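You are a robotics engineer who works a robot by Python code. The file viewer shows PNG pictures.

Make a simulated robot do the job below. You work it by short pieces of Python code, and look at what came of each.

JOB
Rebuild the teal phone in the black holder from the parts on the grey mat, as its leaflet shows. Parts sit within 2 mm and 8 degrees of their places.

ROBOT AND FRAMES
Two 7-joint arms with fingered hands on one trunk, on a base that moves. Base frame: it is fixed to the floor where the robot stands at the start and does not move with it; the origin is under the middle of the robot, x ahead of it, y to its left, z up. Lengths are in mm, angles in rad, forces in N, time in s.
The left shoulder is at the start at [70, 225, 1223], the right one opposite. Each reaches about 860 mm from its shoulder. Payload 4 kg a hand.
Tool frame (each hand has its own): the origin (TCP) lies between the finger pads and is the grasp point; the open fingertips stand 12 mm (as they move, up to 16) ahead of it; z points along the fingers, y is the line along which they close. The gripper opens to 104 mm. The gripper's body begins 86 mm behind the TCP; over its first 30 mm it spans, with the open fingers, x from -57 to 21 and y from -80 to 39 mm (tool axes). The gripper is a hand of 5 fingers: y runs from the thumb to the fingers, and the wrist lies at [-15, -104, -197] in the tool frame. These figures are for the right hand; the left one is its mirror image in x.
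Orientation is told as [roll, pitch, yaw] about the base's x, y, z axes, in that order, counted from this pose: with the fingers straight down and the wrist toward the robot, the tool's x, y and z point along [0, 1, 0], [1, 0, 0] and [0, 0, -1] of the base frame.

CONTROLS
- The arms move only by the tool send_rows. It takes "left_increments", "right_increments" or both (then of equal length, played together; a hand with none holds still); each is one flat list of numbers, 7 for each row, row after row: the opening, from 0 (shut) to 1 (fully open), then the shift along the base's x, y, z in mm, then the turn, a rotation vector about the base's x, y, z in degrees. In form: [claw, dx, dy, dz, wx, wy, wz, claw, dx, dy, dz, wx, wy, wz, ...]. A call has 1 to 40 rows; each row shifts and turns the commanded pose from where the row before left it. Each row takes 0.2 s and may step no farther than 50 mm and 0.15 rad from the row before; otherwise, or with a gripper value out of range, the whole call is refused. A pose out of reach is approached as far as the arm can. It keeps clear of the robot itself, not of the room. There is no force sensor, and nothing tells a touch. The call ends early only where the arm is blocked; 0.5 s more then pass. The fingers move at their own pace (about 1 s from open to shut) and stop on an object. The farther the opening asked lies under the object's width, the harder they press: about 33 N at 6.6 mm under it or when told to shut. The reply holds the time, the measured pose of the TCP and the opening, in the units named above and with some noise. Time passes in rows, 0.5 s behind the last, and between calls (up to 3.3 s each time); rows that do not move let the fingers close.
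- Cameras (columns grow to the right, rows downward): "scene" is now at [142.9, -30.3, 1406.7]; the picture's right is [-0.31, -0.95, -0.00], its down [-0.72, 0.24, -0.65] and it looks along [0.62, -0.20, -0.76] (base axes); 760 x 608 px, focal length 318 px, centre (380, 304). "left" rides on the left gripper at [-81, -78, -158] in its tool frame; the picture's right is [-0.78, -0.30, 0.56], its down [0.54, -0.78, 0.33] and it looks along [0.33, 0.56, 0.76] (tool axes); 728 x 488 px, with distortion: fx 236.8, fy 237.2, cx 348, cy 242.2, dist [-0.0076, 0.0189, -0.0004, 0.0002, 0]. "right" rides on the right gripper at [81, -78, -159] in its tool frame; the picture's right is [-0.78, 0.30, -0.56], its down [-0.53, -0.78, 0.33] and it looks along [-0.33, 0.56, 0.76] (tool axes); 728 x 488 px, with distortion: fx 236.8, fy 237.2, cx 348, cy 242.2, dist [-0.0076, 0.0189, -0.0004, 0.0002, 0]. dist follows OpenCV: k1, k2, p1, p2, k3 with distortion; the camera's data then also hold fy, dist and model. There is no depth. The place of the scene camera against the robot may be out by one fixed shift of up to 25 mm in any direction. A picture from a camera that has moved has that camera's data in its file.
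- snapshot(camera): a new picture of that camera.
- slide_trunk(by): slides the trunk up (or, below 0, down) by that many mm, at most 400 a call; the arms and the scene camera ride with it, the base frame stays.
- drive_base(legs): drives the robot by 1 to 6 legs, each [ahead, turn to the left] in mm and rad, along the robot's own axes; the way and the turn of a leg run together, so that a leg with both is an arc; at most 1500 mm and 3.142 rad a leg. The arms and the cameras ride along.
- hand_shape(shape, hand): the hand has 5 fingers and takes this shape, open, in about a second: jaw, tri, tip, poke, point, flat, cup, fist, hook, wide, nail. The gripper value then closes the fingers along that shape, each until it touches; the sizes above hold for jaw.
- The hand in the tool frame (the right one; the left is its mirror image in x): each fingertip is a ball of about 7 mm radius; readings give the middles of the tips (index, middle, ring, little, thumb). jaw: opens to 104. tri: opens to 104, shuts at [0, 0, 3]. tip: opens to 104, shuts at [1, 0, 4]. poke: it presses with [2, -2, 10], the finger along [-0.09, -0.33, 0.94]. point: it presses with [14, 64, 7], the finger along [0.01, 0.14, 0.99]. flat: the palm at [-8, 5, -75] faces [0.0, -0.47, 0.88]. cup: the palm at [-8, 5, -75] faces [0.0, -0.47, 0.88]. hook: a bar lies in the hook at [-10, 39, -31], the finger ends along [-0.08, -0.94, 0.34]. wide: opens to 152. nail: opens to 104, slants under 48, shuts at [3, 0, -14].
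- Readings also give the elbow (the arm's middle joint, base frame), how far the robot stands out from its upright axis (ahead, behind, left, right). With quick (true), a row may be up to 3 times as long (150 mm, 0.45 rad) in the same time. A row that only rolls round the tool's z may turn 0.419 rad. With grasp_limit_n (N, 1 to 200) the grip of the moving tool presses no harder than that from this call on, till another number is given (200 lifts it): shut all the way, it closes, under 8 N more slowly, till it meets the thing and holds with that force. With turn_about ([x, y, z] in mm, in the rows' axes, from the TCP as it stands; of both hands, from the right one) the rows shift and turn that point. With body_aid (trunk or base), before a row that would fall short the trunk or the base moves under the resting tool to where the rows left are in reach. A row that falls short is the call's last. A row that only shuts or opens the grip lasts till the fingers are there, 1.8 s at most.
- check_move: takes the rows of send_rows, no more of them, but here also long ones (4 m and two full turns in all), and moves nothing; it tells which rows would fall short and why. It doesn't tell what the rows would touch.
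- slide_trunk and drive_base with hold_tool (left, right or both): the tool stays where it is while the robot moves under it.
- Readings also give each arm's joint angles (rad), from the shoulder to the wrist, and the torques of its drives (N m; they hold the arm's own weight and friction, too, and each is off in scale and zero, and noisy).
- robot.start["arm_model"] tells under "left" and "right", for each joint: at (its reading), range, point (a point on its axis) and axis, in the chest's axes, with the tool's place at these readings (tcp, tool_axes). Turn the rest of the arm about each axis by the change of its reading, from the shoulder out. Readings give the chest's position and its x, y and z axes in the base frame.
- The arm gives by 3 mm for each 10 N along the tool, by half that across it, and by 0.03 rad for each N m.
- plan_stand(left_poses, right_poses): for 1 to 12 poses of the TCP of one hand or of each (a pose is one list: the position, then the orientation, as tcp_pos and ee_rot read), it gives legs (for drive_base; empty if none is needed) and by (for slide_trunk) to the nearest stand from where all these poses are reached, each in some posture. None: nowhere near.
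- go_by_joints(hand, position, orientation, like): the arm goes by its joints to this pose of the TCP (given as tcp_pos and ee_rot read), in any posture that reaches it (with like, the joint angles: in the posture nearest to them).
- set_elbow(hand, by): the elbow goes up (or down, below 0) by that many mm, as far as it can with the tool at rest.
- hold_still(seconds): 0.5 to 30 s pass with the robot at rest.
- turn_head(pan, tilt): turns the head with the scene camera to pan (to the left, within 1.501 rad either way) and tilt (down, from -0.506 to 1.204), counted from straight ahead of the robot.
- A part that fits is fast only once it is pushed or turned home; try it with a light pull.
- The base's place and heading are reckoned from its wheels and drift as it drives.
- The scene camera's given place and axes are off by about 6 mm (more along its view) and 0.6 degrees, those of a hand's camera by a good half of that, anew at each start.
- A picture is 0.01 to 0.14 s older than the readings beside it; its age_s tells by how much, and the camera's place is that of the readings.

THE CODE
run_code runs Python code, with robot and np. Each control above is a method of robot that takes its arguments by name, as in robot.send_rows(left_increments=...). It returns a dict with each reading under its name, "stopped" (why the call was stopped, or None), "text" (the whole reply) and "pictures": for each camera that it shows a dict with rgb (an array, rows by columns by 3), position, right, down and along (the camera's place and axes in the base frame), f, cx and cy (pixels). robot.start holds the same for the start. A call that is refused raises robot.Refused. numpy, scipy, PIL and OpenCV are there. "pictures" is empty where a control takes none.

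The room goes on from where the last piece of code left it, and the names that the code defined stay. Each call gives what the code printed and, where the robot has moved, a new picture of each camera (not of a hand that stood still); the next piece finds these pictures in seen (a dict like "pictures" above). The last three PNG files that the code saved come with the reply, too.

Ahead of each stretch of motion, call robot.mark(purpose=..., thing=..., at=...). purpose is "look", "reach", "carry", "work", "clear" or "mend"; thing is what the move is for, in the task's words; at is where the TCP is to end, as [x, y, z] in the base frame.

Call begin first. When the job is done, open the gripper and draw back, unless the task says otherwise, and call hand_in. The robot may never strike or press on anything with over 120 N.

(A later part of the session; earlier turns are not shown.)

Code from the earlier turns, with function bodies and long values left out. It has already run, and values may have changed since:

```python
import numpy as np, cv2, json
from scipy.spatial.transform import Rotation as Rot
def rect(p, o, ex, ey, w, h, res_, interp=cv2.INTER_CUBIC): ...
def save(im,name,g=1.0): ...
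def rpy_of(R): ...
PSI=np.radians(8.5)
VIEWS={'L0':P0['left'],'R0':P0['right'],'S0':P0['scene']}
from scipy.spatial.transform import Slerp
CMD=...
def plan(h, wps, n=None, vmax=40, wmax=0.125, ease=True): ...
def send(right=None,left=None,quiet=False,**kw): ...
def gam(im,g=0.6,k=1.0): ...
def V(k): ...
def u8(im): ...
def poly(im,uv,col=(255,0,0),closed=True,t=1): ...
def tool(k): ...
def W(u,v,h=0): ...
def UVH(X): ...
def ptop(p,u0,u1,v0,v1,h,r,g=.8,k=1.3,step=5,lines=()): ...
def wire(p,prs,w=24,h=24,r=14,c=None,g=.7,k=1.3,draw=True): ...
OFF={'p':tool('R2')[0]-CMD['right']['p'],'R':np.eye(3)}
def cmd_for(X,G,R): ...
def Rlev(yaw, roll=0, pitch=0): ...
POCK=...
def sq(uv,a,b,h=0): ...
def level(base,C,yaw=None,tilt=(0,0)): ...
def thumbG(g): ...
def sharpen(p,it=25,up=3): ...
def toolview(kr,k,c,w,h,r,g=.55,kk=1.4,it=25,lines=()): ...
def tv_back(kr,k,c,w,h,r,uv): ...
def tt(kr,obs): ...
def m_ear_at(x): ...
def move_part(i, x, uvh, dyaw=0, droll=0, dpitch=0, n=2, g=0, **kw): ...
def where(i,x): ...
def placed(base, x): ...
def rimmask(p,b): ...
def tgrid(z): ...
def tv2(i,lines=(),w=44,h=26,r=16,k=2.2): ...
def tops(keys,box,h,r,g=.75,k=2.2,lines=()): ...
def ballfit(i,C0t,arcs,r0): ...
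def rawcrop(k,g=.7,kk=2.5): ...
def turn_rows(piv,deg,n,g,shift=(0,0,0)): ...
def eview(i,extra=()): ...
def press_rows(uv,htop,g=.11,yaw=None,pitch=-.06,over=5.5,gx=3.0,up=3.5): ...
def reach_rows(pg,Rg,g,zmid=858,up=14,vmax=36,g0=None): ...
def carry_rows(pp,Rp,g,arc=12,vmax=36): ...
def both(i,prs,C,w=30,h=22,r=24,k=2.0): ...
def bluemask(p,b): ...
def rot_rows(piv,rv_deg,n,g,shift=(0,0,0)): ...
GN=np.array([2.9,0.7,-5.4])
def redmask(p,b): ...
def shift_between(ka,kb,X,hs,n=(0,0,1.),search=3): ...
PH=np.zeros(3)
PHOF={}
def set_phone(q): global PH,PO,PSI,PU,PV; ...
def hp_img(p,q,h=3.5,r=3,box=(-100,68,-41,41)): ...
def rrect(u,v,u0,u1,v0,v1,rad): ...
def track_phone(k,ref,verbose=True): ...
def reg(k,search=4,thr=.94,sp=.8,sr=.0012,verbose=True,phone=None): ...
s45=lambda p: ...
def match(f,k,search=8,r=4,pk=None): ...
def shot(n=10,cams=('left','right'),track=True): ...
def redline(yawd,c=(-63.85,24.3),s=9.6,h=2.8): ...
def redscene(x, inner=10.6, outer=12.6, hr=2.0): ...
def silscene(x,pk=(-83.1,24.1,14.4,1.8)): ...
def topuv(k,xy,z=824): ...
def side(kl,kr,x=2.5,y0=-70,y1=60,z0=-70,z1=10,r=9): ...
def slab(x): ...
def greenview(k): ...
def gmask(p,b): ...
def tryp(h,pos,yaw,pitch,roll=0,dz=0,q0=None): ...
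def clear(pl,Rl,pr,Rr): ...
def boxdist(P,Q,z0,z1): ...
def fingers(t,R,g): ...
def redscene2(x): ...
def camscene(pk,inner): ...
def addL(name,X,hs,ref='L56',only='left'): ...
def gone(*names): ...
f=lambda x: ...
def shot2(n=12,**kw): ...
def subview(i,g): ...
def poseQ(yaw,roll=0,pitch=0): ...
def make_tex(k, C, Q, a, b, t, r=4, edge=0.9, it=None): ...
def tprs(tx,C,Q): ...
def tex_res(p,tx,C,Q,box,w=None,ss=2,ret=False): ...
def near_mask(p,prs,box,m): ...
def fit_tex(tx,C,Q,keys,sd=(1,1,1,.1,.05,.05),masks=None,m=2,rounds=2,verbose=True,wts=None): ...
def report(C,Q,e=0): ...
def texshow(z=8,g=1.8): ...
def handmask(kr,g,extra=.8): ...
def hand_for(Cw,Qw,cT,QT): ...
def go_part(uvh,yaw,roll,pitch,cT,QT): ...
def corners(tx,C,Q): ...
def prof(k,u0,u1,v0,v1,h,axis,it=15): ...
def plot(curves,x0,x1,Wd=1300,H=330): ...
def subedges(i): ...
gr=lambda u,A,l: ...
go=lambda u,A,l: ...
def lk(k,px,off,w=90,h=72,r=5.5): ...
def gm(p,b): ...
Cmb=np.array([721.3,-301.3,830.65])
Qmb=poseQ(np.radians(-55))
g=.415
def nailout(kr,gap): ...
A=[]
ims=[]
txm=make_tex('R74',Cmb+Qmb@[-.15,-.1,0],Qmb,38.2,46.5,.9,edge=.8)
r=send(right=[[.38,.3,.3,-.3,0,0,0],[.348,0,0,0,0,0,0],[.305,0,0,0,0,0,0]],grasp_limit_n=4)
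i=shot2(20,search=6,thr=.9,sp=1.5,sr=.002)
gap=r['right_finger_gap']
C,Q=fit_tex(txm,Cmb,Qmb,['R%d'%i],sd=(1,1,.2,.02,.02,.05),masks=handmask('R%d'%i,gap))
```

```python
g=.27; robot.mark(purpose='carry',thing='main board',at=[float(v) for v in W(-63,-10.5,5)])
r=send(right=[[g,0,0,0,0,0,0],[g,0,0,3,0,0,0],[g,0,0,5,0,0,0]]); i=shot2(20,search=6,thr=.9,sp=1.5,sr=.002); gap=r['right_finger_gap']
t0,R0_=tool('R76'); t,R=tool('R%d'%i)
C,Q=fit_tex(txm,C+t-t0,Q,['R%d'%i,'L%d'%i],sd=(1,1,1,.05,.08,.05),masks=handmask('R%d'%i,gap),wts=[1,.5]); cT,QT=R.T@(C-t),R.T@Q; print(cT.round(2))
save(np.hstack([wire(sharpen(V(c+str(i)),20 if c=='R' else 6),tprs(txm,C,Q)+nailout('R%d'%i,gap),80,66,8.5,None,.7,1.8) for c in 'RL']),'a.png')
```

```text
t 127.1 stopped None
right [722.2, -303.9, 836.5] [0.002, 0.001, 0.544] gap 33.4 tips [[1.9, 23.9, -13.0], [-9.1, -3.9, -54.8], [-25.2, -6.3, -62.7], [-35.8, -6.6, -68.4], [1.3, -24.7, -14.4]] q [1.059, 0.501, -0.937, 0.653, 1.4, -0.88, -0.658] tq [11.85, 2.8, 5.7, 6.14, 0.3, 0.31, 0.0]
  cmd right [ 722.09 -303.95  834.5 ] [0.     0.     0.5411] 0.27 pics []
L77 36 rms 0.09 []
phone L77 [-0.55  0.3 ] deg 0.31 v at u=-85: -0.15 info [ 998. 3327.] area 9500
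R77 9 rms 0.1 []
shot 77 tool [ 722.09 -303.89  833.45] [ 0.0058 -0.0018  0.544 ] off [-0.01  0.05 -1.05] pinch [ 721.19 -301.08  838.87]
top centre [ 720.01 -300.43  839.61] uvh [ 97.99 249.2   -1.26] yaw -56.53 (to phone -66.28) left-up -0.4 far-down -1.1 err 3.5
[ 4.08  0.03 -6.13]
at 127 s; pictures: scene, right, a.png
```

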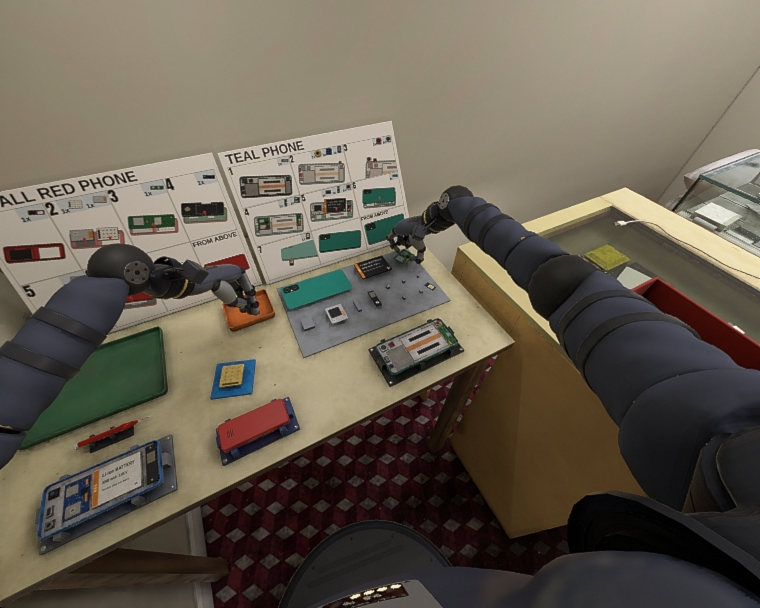

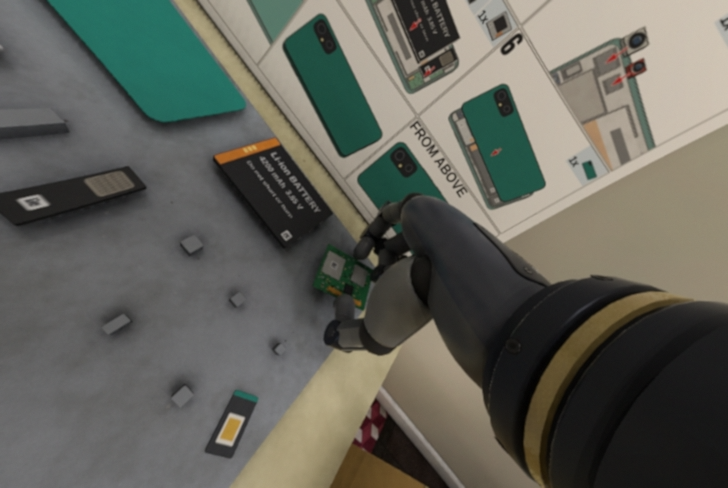

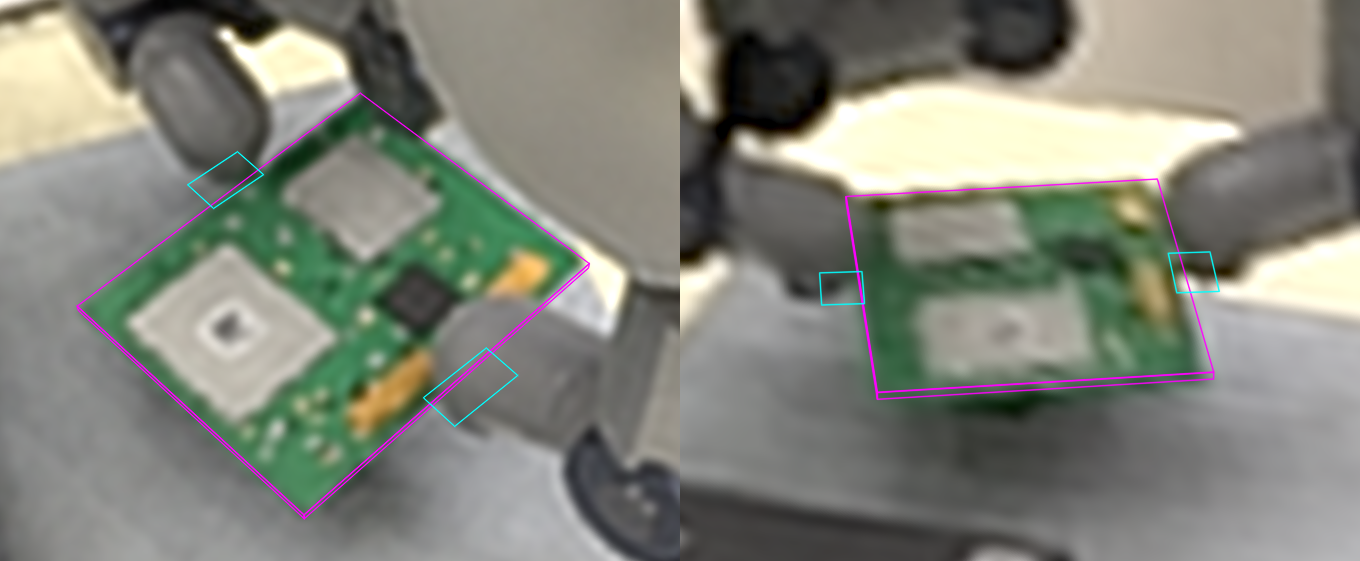

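```python
br=lambda x,A,l:(x,A.mean(1),l)
lab=lambda k:k+str(UVH(V(k)['position']).round())
P1=plot([br(*prof(k_,-92,-72,-33,-26,1.2,'u'),lab(k_)) for k_ in['R61','R45','R2','L47b']],-92,-72,650,400)
P2=plot([br(*prof(k_,-52,-34,-28,-8,1.2,'u'),lab(k_)) for k_ in['R61','R57','R2','R72','L47b']],-52,-34,650,400)
P3=plot([br(*prof(k_,-76,-56,-42,-26,1.2,'v'),lab(k_)) for k_ in['R61','R45','R2','L47b','L62']],-42,-26,650,400)
P4=plot([br(*prof(k_,-56,-47,6,22,1.2,'v'),lab(k_)) for k_ in['R61','R57','R2','L47b','L62']],6,22,650,400)
save(np.vstack([np.hstack([P1,P2]),np.hstack([P3,P4])]),'a.png')
PHs=PH.copy(); ims=[]
for k in['R61','L74']:
    set_phone(PHOF['L'+k[1:]]); ims.append(ptop(sharpen(V(k),20 if k[0]=='R' else 6),-99,-35,-41,22,1.2,10.5,.9,1.6,lines=[(sq((-63.2,-10.5),39.3,48.4,1.2),(0,255,0))]))
set_phone(PHs); save(np.hstack(ims),'b.png')
```

```text
at 127 s; pictures: a.png, b.png
```

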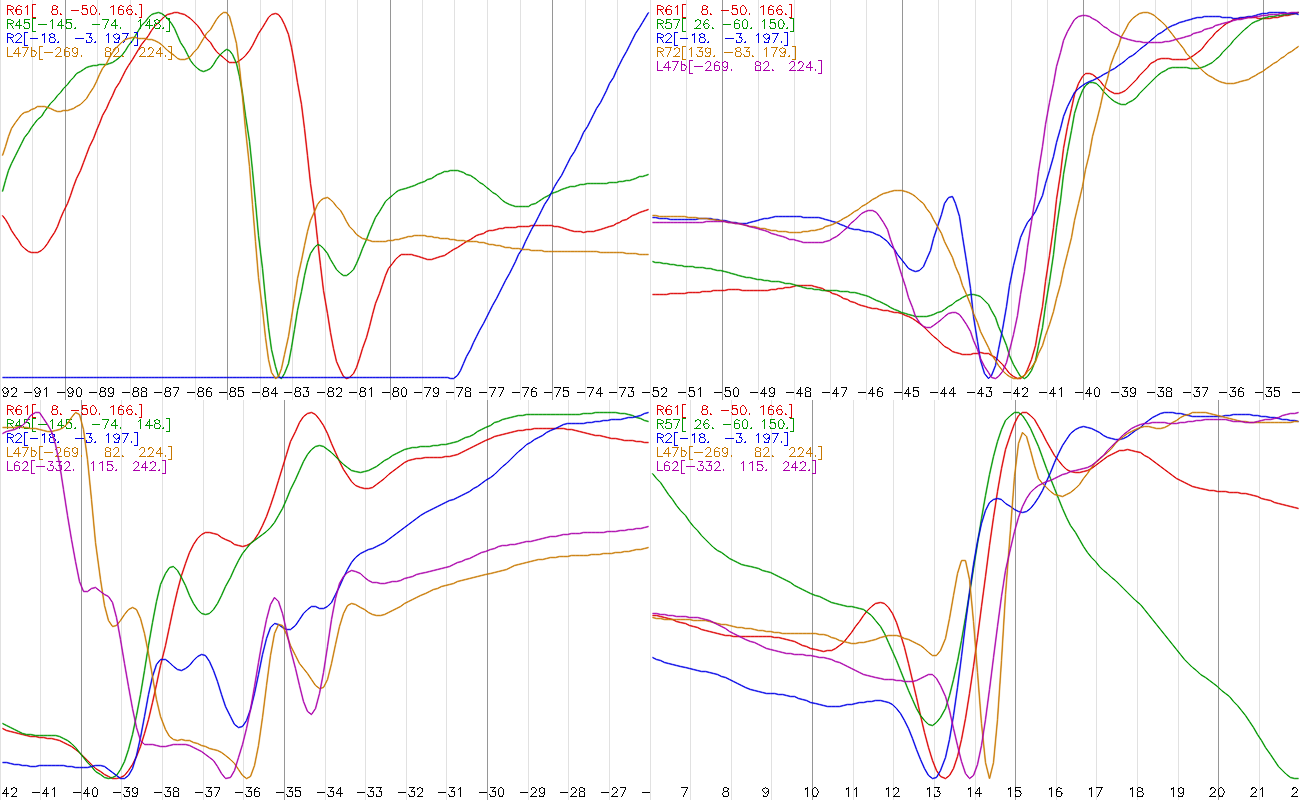

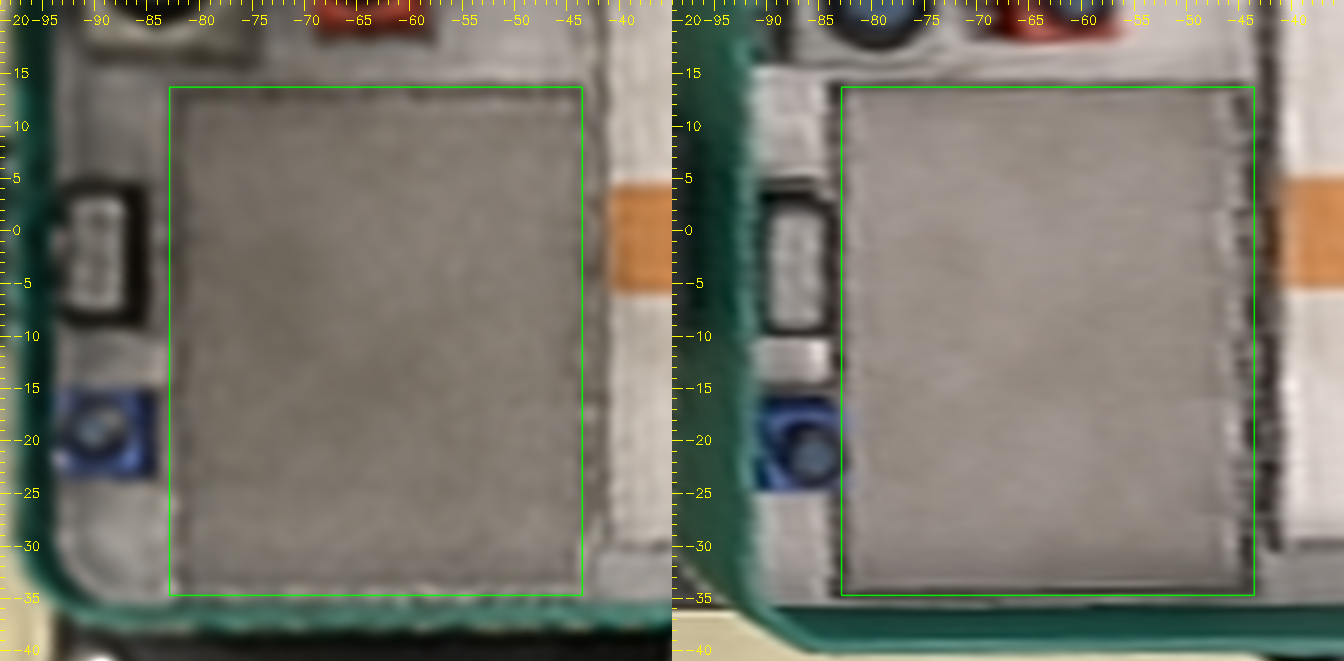

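```python
POCK['main']=(-63.05,-10.55); OFF['p']=np.array([.4,-1.7,-.6]); OFF['R']=np.eye(3)
pp,Rp=go_part((*POCK['main'],7.6),0,2.5,0,cT,QT); print(pp,np.degrees(rpy_of(Rp)))
a=CMD['right']['p']; sl=Slerp([0,1],Rot.from_matrix([CMD['right']['R'],Rp]))
rows=plan('right',[(a+[-10,4,12],sl(.03).as_matrix(),g),((a+pp)/2*[1,1,0]+[0,0,862],sl(.55).as_matrix(),g),(pp+[0,0,8],Rp,g),(pp,None,g)],vmax=38,wmax=.125); print(np.round(rows,1))
robot.mark(purpose='carry',thing='main board',at=[float(v) for v in pp])
r=send(right=rows); i=shot2(16,search=6,thr=.92,sp=1.5,sr=.002); gap=r['right_finger_gap']
def mainfit(i,gap,C0=None,Q0=None,sd=(1,1,1,.03,.06,.04)):
    t,R=tool('R%d'%i); C,Q=fit_tex(txm,t+R@cT if C0 is None else C0,R@QT if Q0 is None else Q0,['R%d'%i,'L%d'%i],sd=sd,masks=handmask('R%d'%i,gap,1.3)); print('in tool',(R.T@(C-t)).round(2),'pinch',UVH(t+R@GN).round(2)); corners(txm,C,Q)
    pl=[(sq(POCK['main'],38.3,47.9,1.2),(0,255,0)),(tprs(txm,C,Q)[0][1],(255,0,255))]
    save(tops(['R%d'%i,'L%d'%i],(-96,-32,-42,22),1.2,10.5,k=1.8,lines=pl),'a.png'); return C,Q
C,Q=mainfit(i,gap)
```

```text
[ 440.17580341 -183.23194913  842.82410122] [ 1.59076424 -2.91200316 97.44780518]
[[  0.3  -3.4   1.4   5.5   0.    0.    0.8]
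 [  0.3  -6.    2.4   6.2   0.1   0.    1.1]
 [  0.3 -10.1   4.2   3.4   0.2   0.    3.9]
 [  0.3 -14.6   6.2   3.5   0.2   0.    4.7]
 [  0.3 -19.2   8.3   3.2   0.3   0.    5.3]
 [  0.3 -23.1  10.    2.7   0.3   0.    5.7]
 [  0.3 -25.7  11.2   1.9   0.3   0.    6. ]
 [  0.3 -26.5  11.5   1.    0.3   0.    6.1]
 [  0.3 -27.2  11.7   0.    0.3   0.    6. ]
 [  0.3 -33.9  14.5  -0.8   0.3   0.    5.8]
 [  0.3 -34.4  14.7  -1.5   0.3   0.    5.5]
 [  0.3 -28.6  12.2  -2.1   0.3   0.    5.1]
 [  0.3 -19.    8.1  -2.5   0.2   0.    4.6]
 [  0.3  -8.9   3.8  -2.7   0.2   0.    3.9]
 [  0.3  -1.2   0.5  -3.4   0.1   0.    2. ]
 [  0.3   0.    0.   -6.1   0.    0.    0. ]]
t 130.7 stopped None
right [440.3, -185.2, 843.4] [0.026, -0.047, 1.701] gap 32.7 tips [[1.9, 23.9, -13.0], [-9.1, -3.9, -54.8], [-25.2, -6.3, -62.7], [-35.8, -6.6, -68.4], [0.4, -25.6, -15.3]] q [0.695, 0.887, -0.956, 1.702, 1.693, -1.218, -1.168] tq [6.79, 5.07, 8.93, 6.1, 0.54, 0.17, 0.05]
  cmd right [ 440.18 -183.23  842.82] [ 0.0278 -0.0508  1.7008] 0.27 pics []
L78 36 rms 0.06 []
phone L78 [-0.6   0.26] deg 0.27 v at u=-85: -0.14 info [220. 434.] area 979
R78 4 rms 0.08 []
shot 78 tool [ 441.11 -185.59  841.48] [ 0.029  -0.0495  1.6988] off [ 0.93 -2.36 -1.35] pinch [ 438.33 -185.52  846.99]
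top centre [ 437.57 -186.28  847.11] uvh [-62.3   -9.83   6.25] yaw 11.72 (to phone 2.01) left-up 4.1 far-down -0.4 err 9.5
in tool [ 3.76  0.05 -5.54] pinch [-62.92  -8.95   6.12]
bottom corners (near-left, near-right, far-right, far-left): [[-80.6, -33.74, 6.56], [-42.51, -32.39, 3.85], [-44.14, 14.08, 4.15], [-82.22, 12.73, 6.85]]
at 131 s; pictures: scene, right, a.png
```

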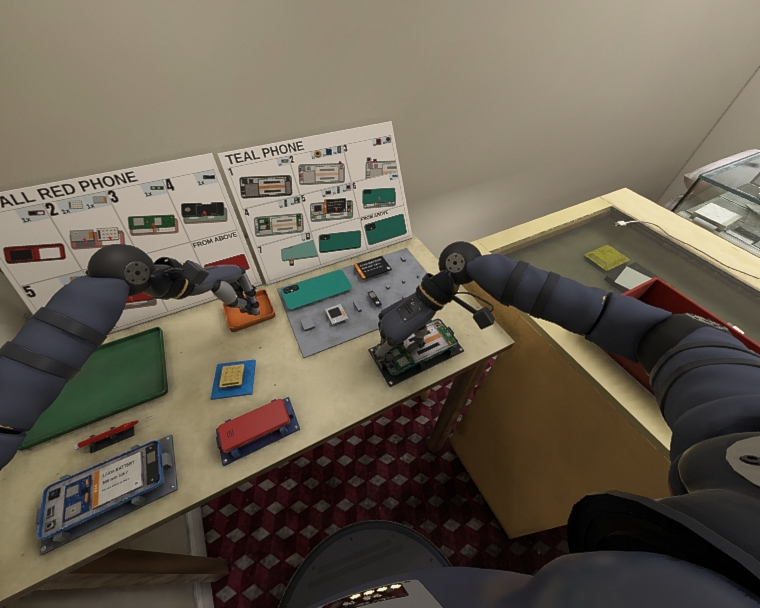

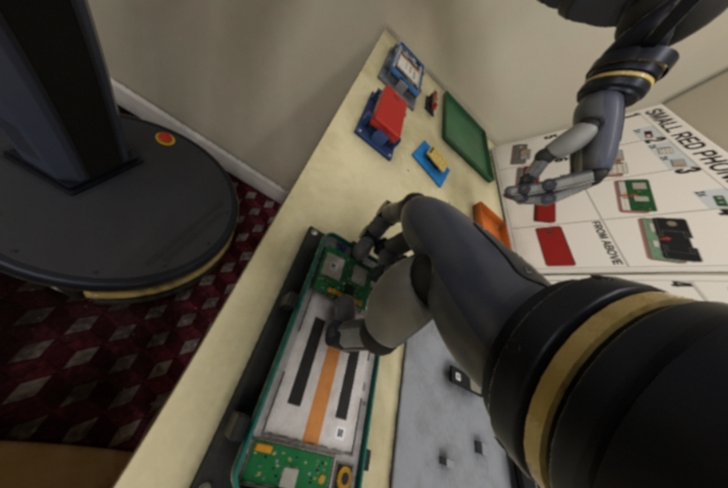

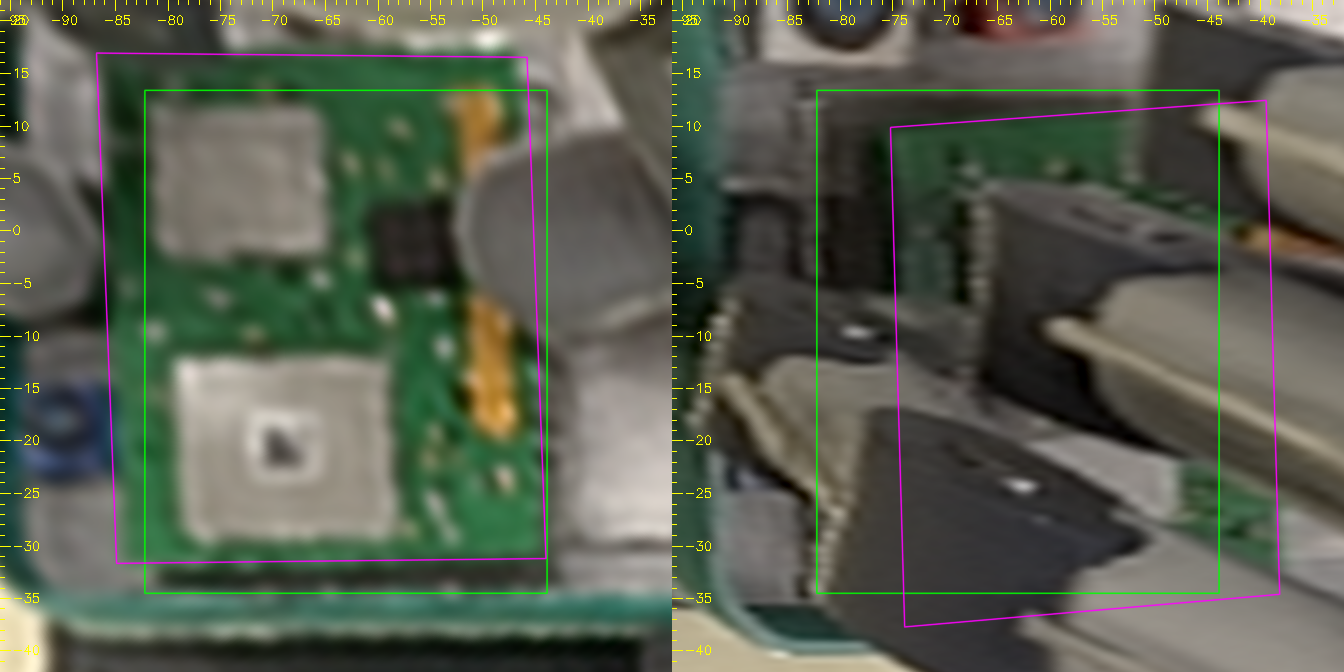

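```python
def move_to(i,C,Q,uvh,yaw,roll,pitch,n,g,extra=None,**kw):
    t,R=tool('R%d'%i); c=VIEWS['R%d'%i]['cmd']; D=poseQ(PSI+np.radians(yaw),np.radians(roll),np.radians(pitch))@Q.T
    t2=W(*uvh)+D@(t-C); rows=plan('right',[(c['p']+t2-t,D@c['R'],g)],n=n)
    if extra is not None: rows=np.vstack([rows,extra])
    return send(right=rows,**kw)
t,R=tool('R%d'%i); cT,QT=R.T@(C-t),R.T@Q
r=move_to(i,C,Q,(*POCK['main'],4.0),0,3.0,0,2,g); i=shot2(16,search=6,thr=.92,sp=1.5,sr=.002); gap=r['right_finger_gap']; C,Q=mainfit(i,gap)
```

```text
t 131.5 stopped None
right [439.2, -183.8, 841.1] [0.033, -0.036, 1.671] gap 32.7 tips [[1.9, 23.9, -13.0], [-9.1, -3.9, -54.8], [-25.2, -6.3, -62.7], [-35.8, -6.6, -68.4], [0.4, -25.6, -15.3]] q [0.691, 0.89, -0.96, 1.712, 1.674, -1.203, -1.126] tq [6.59, 5.37, 8.75, 5.73, 0.58, 0.22, -0.05]
  cmd right [ 439.35 -182.85  840.55] [ 0.0327 -0.0319  1.6655] 0.27 pics []
L79 36 rms 0.08 []
phone L79 [-0.61  0.27] deg 0.28 v at u=-85: -0.14 info [226. 424.] area 927
R79 4 rms 0.12 []
shot 79 tool [ 440.92 -185.35  839.42] [ 0.0356 -0.0374  1.6658] off [ 1.57 -2.5  -1.13] pinch [ 438.18 -185.12  844.95]
top centre [ 437.39 -185.86  845.19] uvh [-62.74  -9.93   4.33] yaw 9.21 (to phone -0.52) left-up 2.5 far-down -1.7 err 8.8
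in tool [ 3.76  0.05 -5.64] pinch [-63.33  -9.03   4.08]
bottom corners (near-left, near-right, far-right, far-left): [[-82.07, -33.0, 3.6], [-43.9, -33.29, 1.92], [-43.49, 13.19, 3.26], [-81.65, 13.48, 4.94]]
at 131 s; pictures: scene, a.png
```

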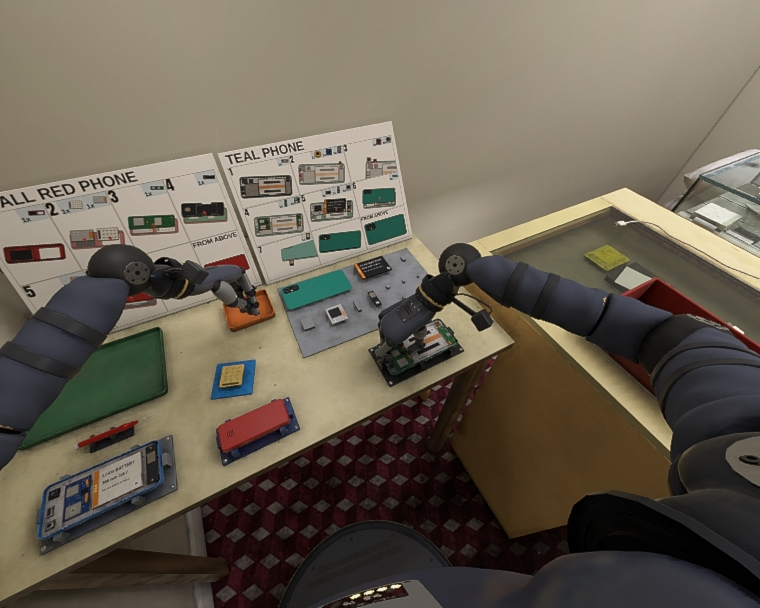

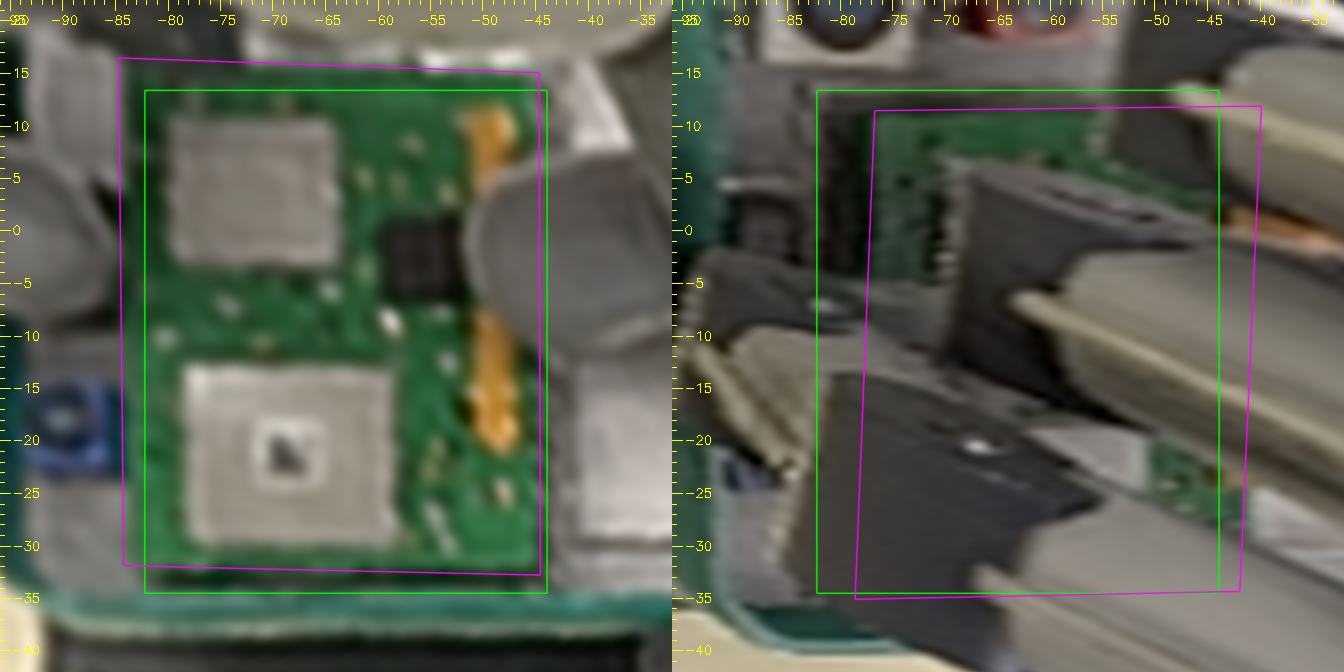

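```python
t,R=tool('R%d'%i); cT,QT=R.T@(C-t),R.T@Q
rows=rot_rows(C-t,[0,0,.25],1,g,shift=-PU*.3-PV*.6+[0,0,-.4])+[[g,0,0,-1.4,0,0,0]]
r=send(right=rows); i=shot2(16,search=6,thr=.92,sp=1.5,sr=.002); gap=r['right_finger_gap']; C,Q=mainfit(i,gap)
```

```text
t 132.3 stopped None
right [439.6, -183.7, 838.0] [0.033, -0.037, 1.667] gap 33.1 tips [[1.9, 23.9, -13.0], [-9.1, -3.9, -54.8], [-25.2, -6.3, -62.7], [-35.8, -6.6, -68.4], [0.4, -25.6, -15.3]] q [0.703, 0.897, -0.984, 1.712, 1.682, -1.183, -1.129] tq [6.42, 4.61, 9.21, 5.59, 0.63, 0.08, -0.03]
  cmd right [ 438.71 -182.64  838.75] [ 0.0327 -0.0319  1.6699] 0.27 pics []
L80 36 rms 0.07 []
phone L80 [-0.64  0.03] deg 0.33 v at u=-85: -0.45 info [191. 310.] area 707
R80 4 rms 0.06 []
shot 80 tool [ 439.79 -185.06  837.48] [ 0.0347 -0.0361  1.668 ] off [ 1.08 -2.42 -1.28] pinch [ 437.04 -184.83  842.99]
top centre [ 436.42 -185.51  843.27] uvh [-63.22 -10.54   2.41] yaw 9.84 (to phone 0.06) left-up 2.2 far-down -1.0 err 8.8
in tool [ 3.59  0.09 -5.68] pinch [-63.79  -9.81   2.13]
bottom corners (near-left, near-right, far-right, far-left): [[-82.31, -33.8, 1.83], [-44.14, -33.74, 0.39], [-44.19, 12.76, 1.19], [-82.36, 12.69, 2.64]]
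at 132 s; pictures: scene, a.png
```

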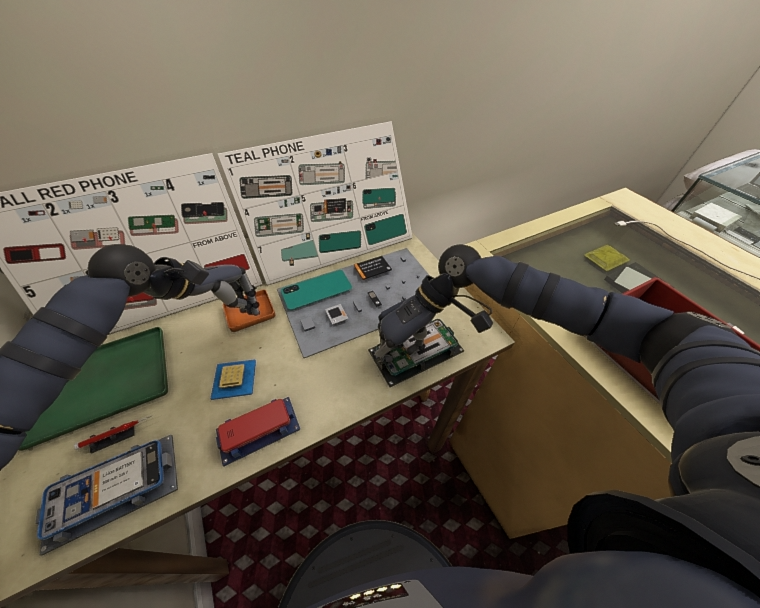

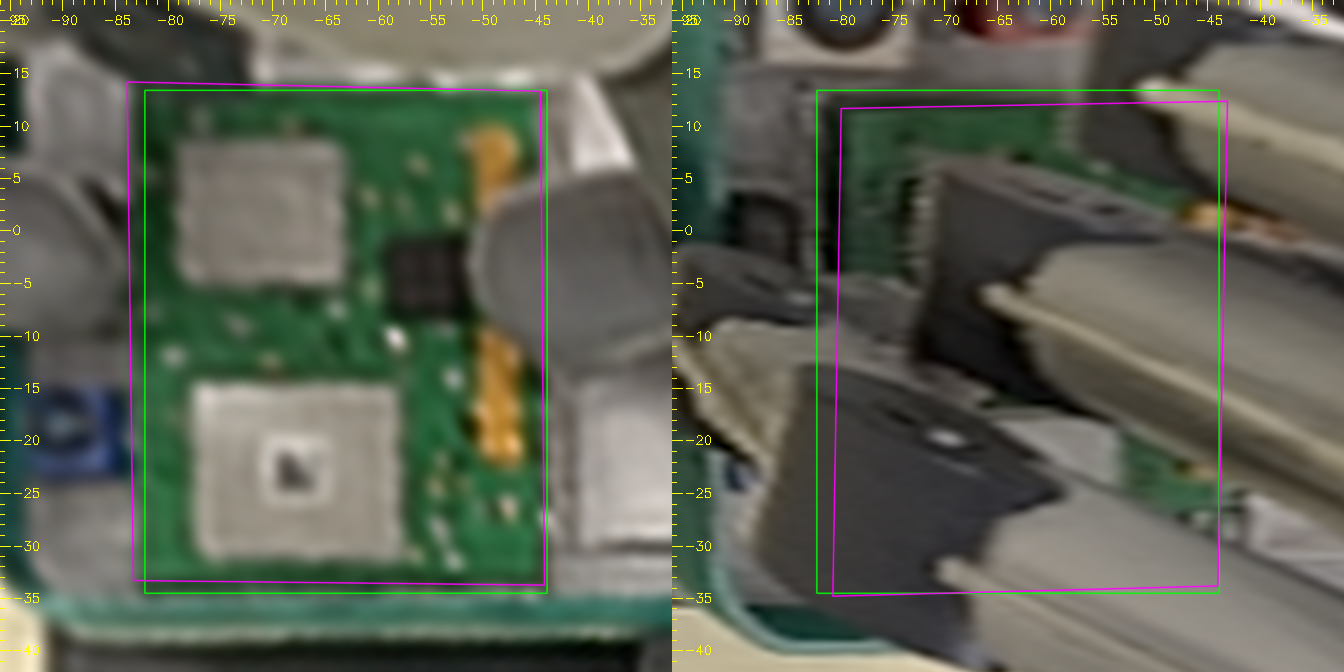

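```python
r=send(right=[[g,*(PU*.2+[0,0,-.5]),0,0,0],[g,0,0,0,0,0,0],[.365,0,0,.3,0,0,0]]); i=shot2(16,search=6,thr=.92,sp=1.5,sr=.002); gap=r['right_finger_gap']
C,Q=mainfit(i,gap,W(*POCK['main'],1.4),poseQ(PSI),sd=(1,1,1,.03,.03,.03))
```

```text
t 133.4 stopped None
right [439.3, -183.7, 838.1] [0.034, -0.039, 1.67] gap 37.4 tips [[2.3, 25.6, -13.8], [-9.1, -3.9, -54.8], [-25.2, -6.3, -62.7], [-35.8, -6.6, -68.4], [0.3, -28.7, -15.2]] q [0.703, 0.895, -0.984, 1.712, 1.681, -1.185, -1.129] tq [6.47, 5.14, 8.76, 5.78, 0.56, 0.04, 0.06]
  cmd right [ 438.74 -182.84  838.55] [ 0.0327 -0.0319  1.6699] 0.365 pics []
L81 35 rms 0.07 []
phone L81 [-0.64  0.07] deg 0.35 v at u=-85: -0.44 info [192. 378.] area 801
R81 4 rms 0.07 []
shot 81 tool [ 439.62 -185.04  837.49] [ 0.035  -0.0356  1.6685] off [ 0.88 -2.2  -1.06] pinch [ 436.87 -184.8   843.01]
top centre [ 436.3  -185.44  842.94] uvh [-63.32 -10.66   2.08] yaw 10.26 (to phone 0.47) left-up 0.3 far-down 1.5 err 9.4
in tool [ 3.53  0.12 -5.33] pinch [-63.84  -9.99   2.15]
bottom corners (near-left, near-right, far-right, far-left): [[-82.23, -34.08, 1.89], [-44.04, -33.77, 1.68], [-44.41, 12.71, 0.48], [-82.61, 12.4, 0.68]]
at 133 s; pictures: scene, right, a.png
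```

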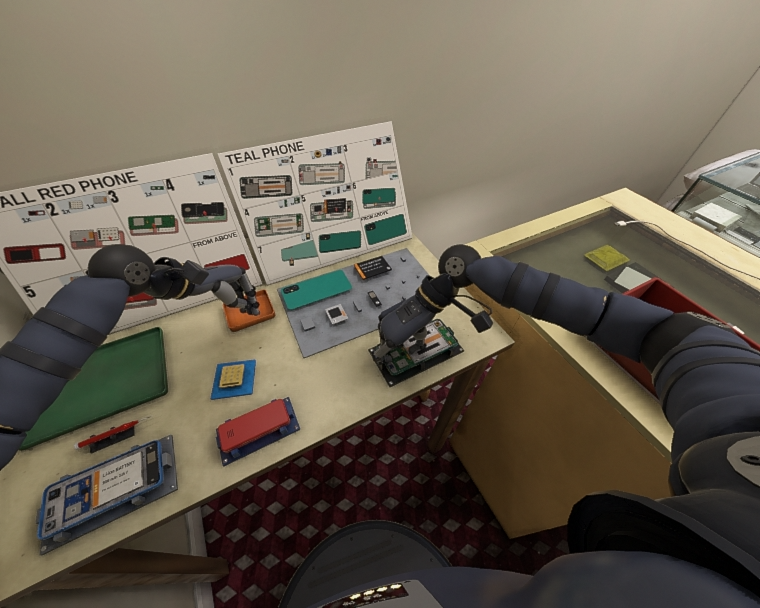

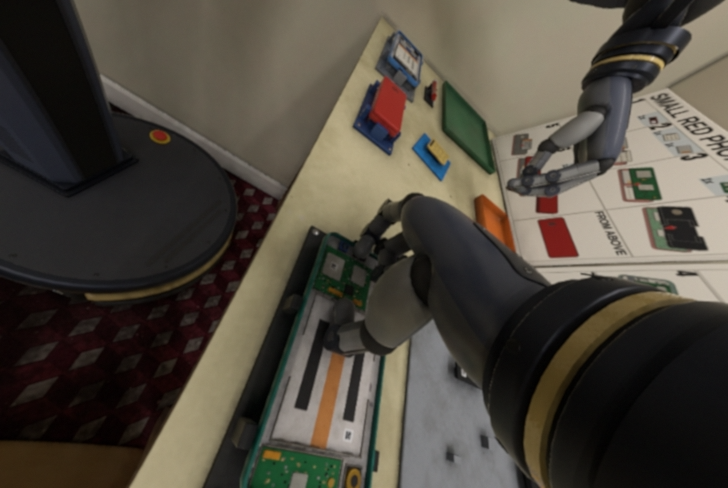

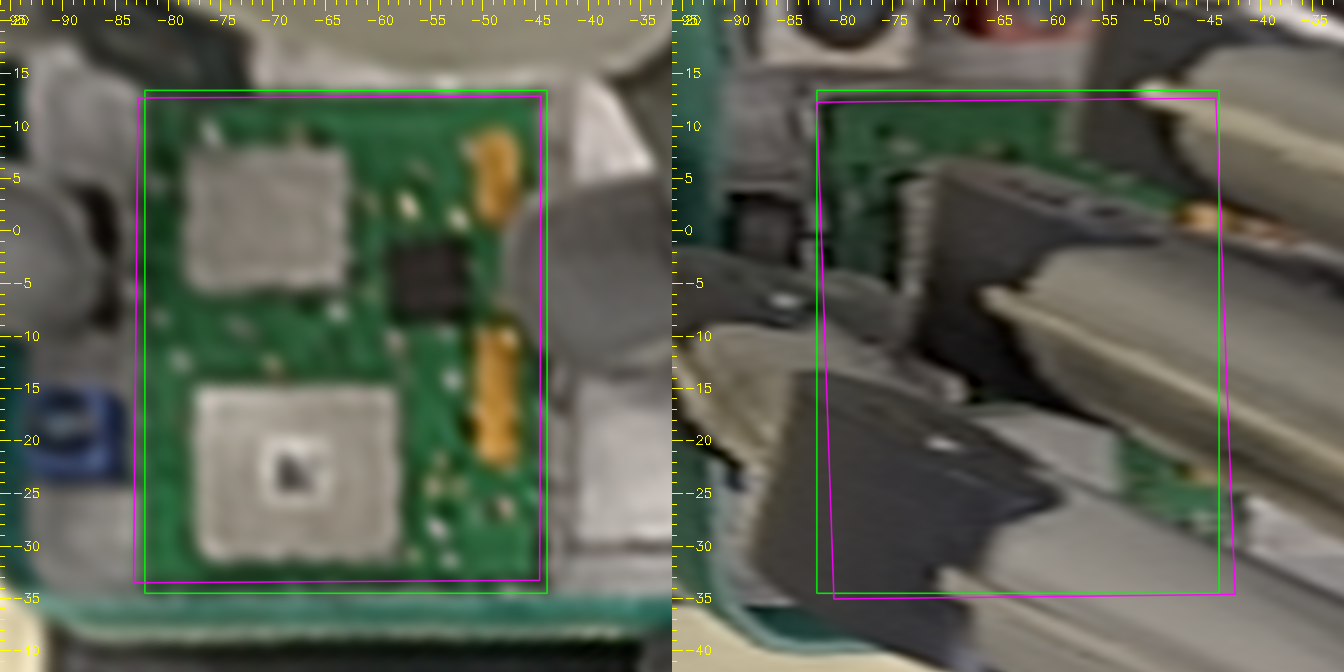

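```python
g=.365; Gp=np.array([3.0,25.2,-5.3]); Rq=Rlev(PSI+np.radians(86),0,np.radians(3.5)); OFF['p']=np.array([.8,-2.1,-1.0])
pt=cmd_for(W(-63,-10.5,7.0),Gp,Rq); a=CMD['right']['p']
rows=plan('right',[(a+[0,-.4,5.5],None,g),(pt,Rq,g)],n=5); print(np.round(rows,1))
robot.mark(purpose='work',thing='press the main board home',at=[float(v) for v in pt-[0,0,8]])
r=send(right=rows); i=shot2(24,search=6,thr=.92,sp=1.5,sr=.002); gap=r['right_finger_gap']
C,Q=mainfit(i,gap,C,Q,sd=(1,1,1,.03,.03,.03))
save(np.vstack([tops([k_],(-90,-38,-42,-24),1.2,24,k=2.2) for k_ in['R61','R81','R%d'%i]]),'b.png')
```

```text
[[ 0.4  0.  -0.2  4.4  0.   0.   0. ]
 [ 0.4  0.1 -1.7  1.6 -1.  -0.5  0. ]
 [ 0.4  0.7 -6.8  0.4 -1.7 -0.8  0. ]
 [ 0.4  1.  -9.8  0.2 -1.5 -0.7  0. ]
 [ 0.4  0.7 -7.3  0.  -0.9 -0.4  0. ]]
t 134.8 stopped None
right [441.0, -209.2, 845.5] [-0.003, 0.062, 1.669] gap 37.5 tips [[2.5, 26.7, -13.6], [-9.1, -3.7, -46.2], [-25.7, -6.8, -56.2], [-35.5, -8.6, -61.8], [0.8, -26.5, -15.2]] q [0.728, 0.946, -0.993, 1.766, 1.604, -1.204, -1.087] tq [6.35, 5.23, 9.08, 5.03, 0.56, 0.08, -0.02]
  cmd right [ 441.27 -208.67  845.11] [-0.      0.0611  1.672 ] 0.365 pics []
L82 36 rms 0.07 []
phone L82 [-0.61  0.06] deg 0.34 v at u=-85: -0.45 info [319. 734.] area 1856
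R82 4 rms 0.15 []
shot 82 tool [ 441.23 -211.16  845.6 ] [-1.1000e-03  6.3200e-02  1.6682e+00] off [-0.04 -2.5   0.49] pinch [ 438.24 -210.41  850.94]
top centre [ 435.77 -185.85  844.14] uvh [-63.03 -11.25   3.28] yaw 9.66 (to phone -0.12) left-up 0.2 far-down 0.7 err 7.8
in tool [ 2.98 25.76 -0.17] pinch [-38.41 -12.99  10.08]
bottom corners (near-left, near-right, far-right, far-left): [[-82.18, -34.47, 2.75], [-43.98, -34.55, 2.61], [-43.88, 11.94, 2.01], [-82.08, 12.03, 2.15]]
at 135 s; pictures: scene, right, a.png, b.png
```

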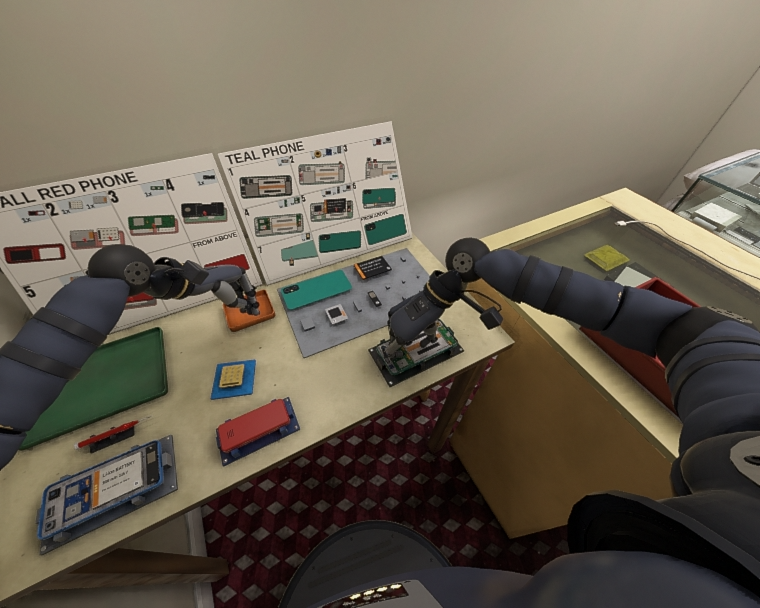

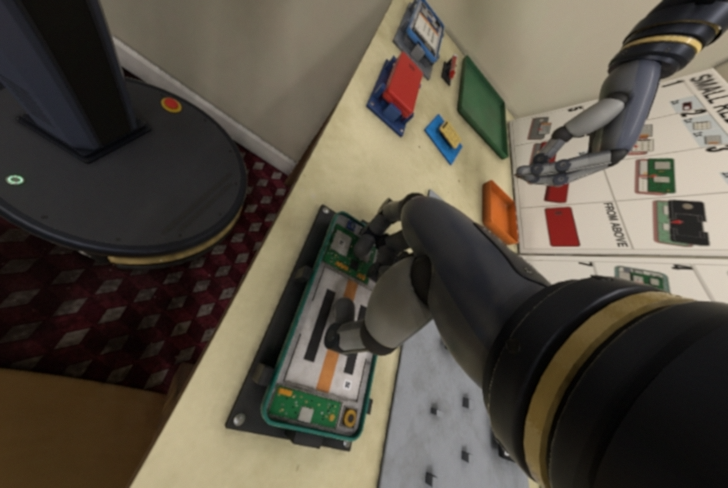

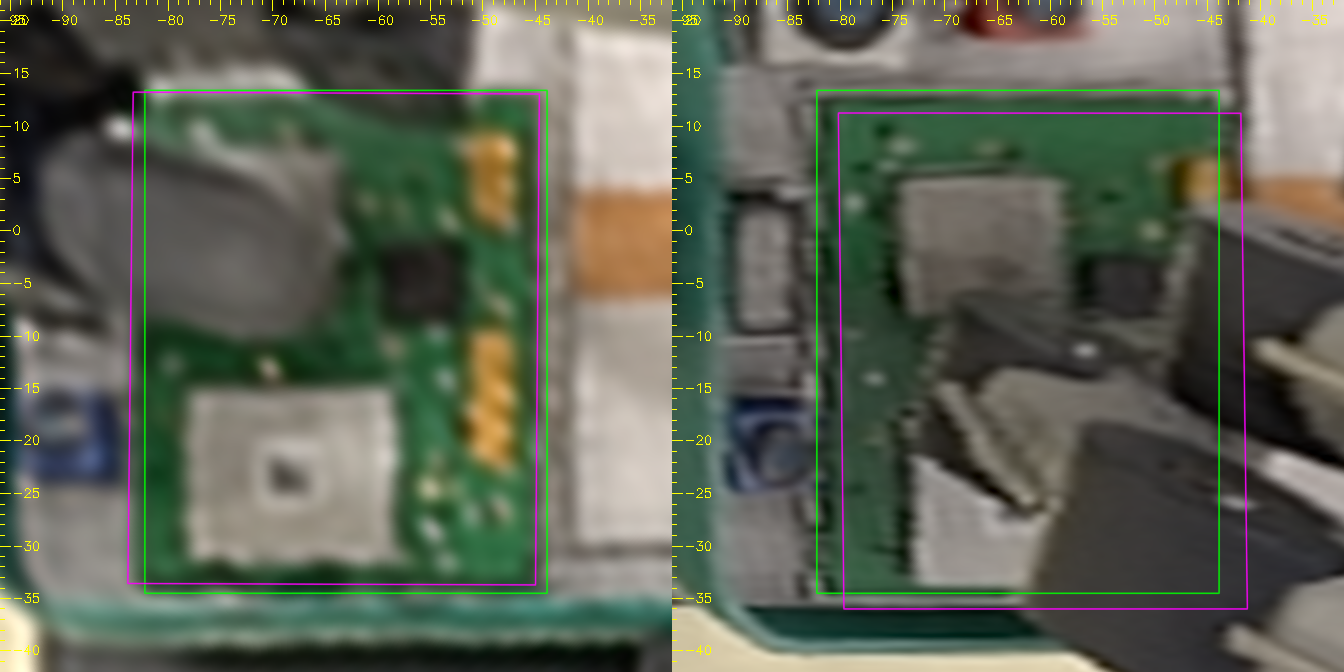

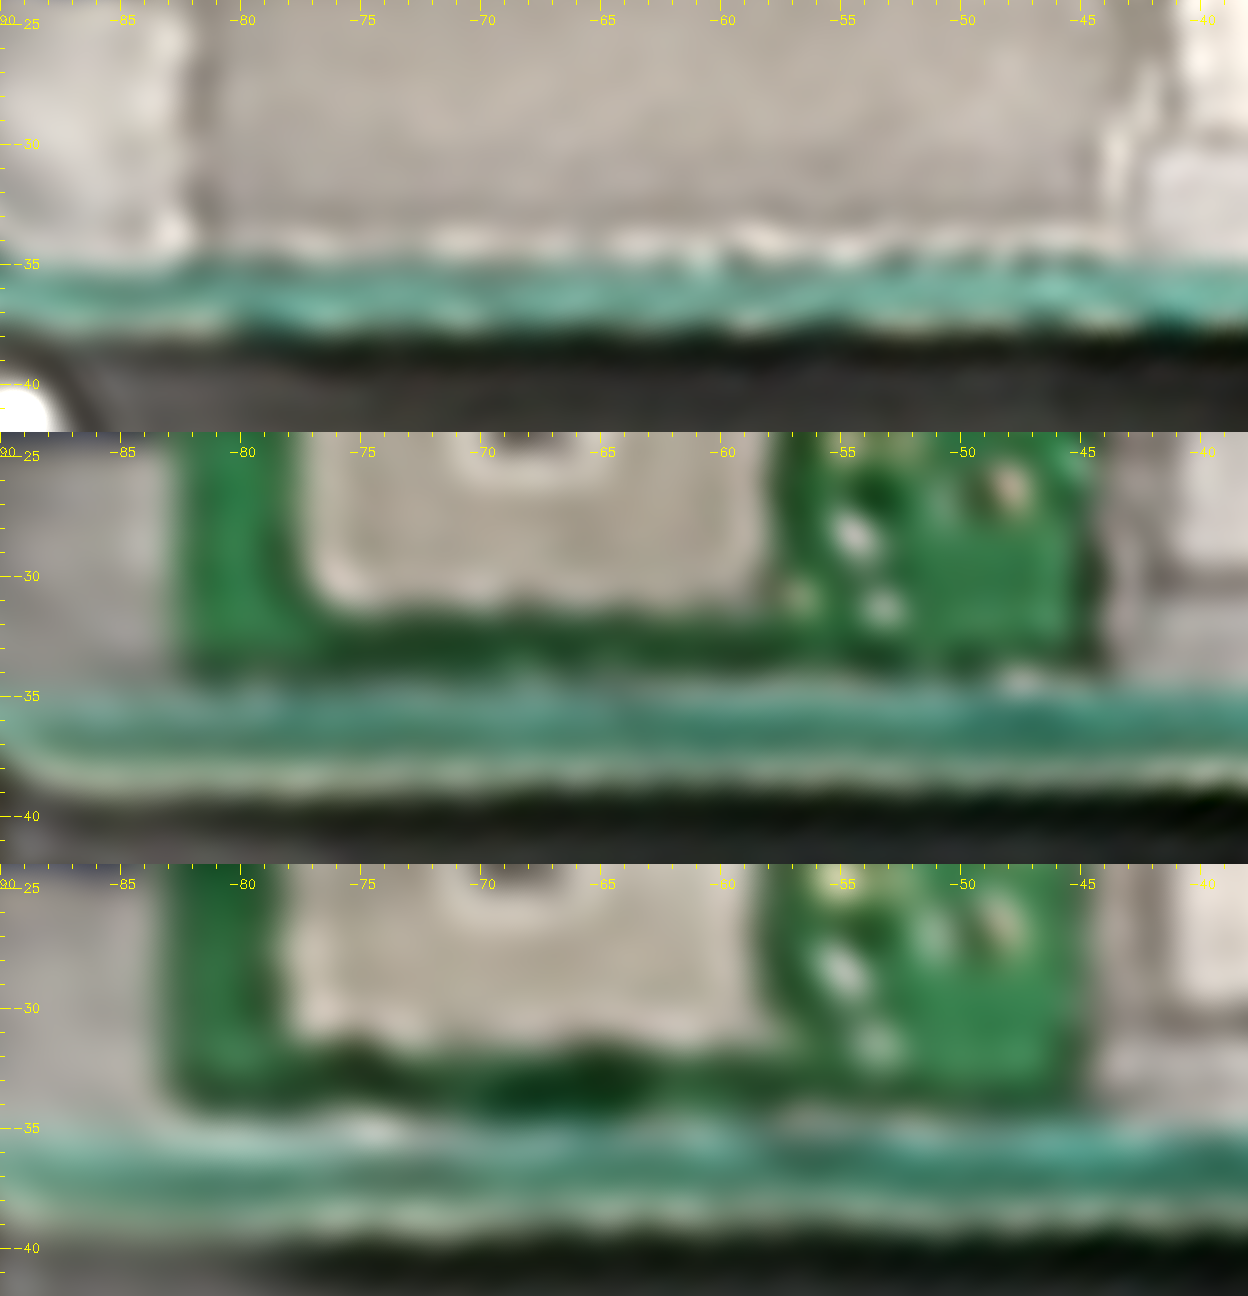

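```python
r=send(right=[[g,0,0,-3.8,0,0,0],[g,0,0,-2.9,0,0,0],[g,*(PV*1.0),0,0,0],[g,*(PV*.9),0,0,0]],grasp_limit_n=15); i=shot2(24,search=6,thr=.92,sp=1.5,sr=.002); gap=r['right_finger_gap']; t,R=tool('R%d'%i); print(UVH(t+R@Gp).round(2))
save(np.vstack([tops(['R%d'%j,'L%d'%j],(-96,-36,-42,20),1.2,9,k=1.8,lines=[(sq((-63.05,-10.2),38.3,47.3,1.2),(0,255,0))]) for j in(i-1,i)]),'a.png')
c2=[gr(*prof(k_,-90,-70,v0,v0+6,1.2,'u'),k_+' '+str(v0)) for k_ in['L82','L%d'%i] for v0 in(-33,5)]
save(plot(c2,-90,-70),'b.png')
```

```text
t 136.1 stopped None
right [443.1, -208.3, 839.7] [-0.003, 0.062, 1.67] gap 37.5 tips [[2.2, 25.7, -14.9], [-9.1, -3.7, -46.2], [-25.7, -6.8, -56.2], [-35.5, -8.6, -61.8], [0.8, -26.5, -15.2]] q [0.721, 0.935, -0.995, 1.747, 1.602, -1.201, -1.101] tq [6.88, 4.53, 8.43, 3.94, 0.17, 0.15, -0.1]
  cmd right [ 443.14 -208.34  838.41] [-0.      0.0611  1.672 ] 0.365 pics []
L83 36 rms 0.09 []
phone L83 [-0.67  0.38] deg 0.08 v at u=-85: 0.26 info [219. 464.] area 1073
R83 4 rms 0.13 []
shot 83 tool [ 442.54 -210.02  839.56] [-0.0023  0.0619  1.6709] off [-0.61 -1.67  1.15] pinch [ 439.54 -209.28  844.9 ]
[-63.59 -10.5    2.42]
at 136 s; pictures: scene, right, a.png, b.png
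```

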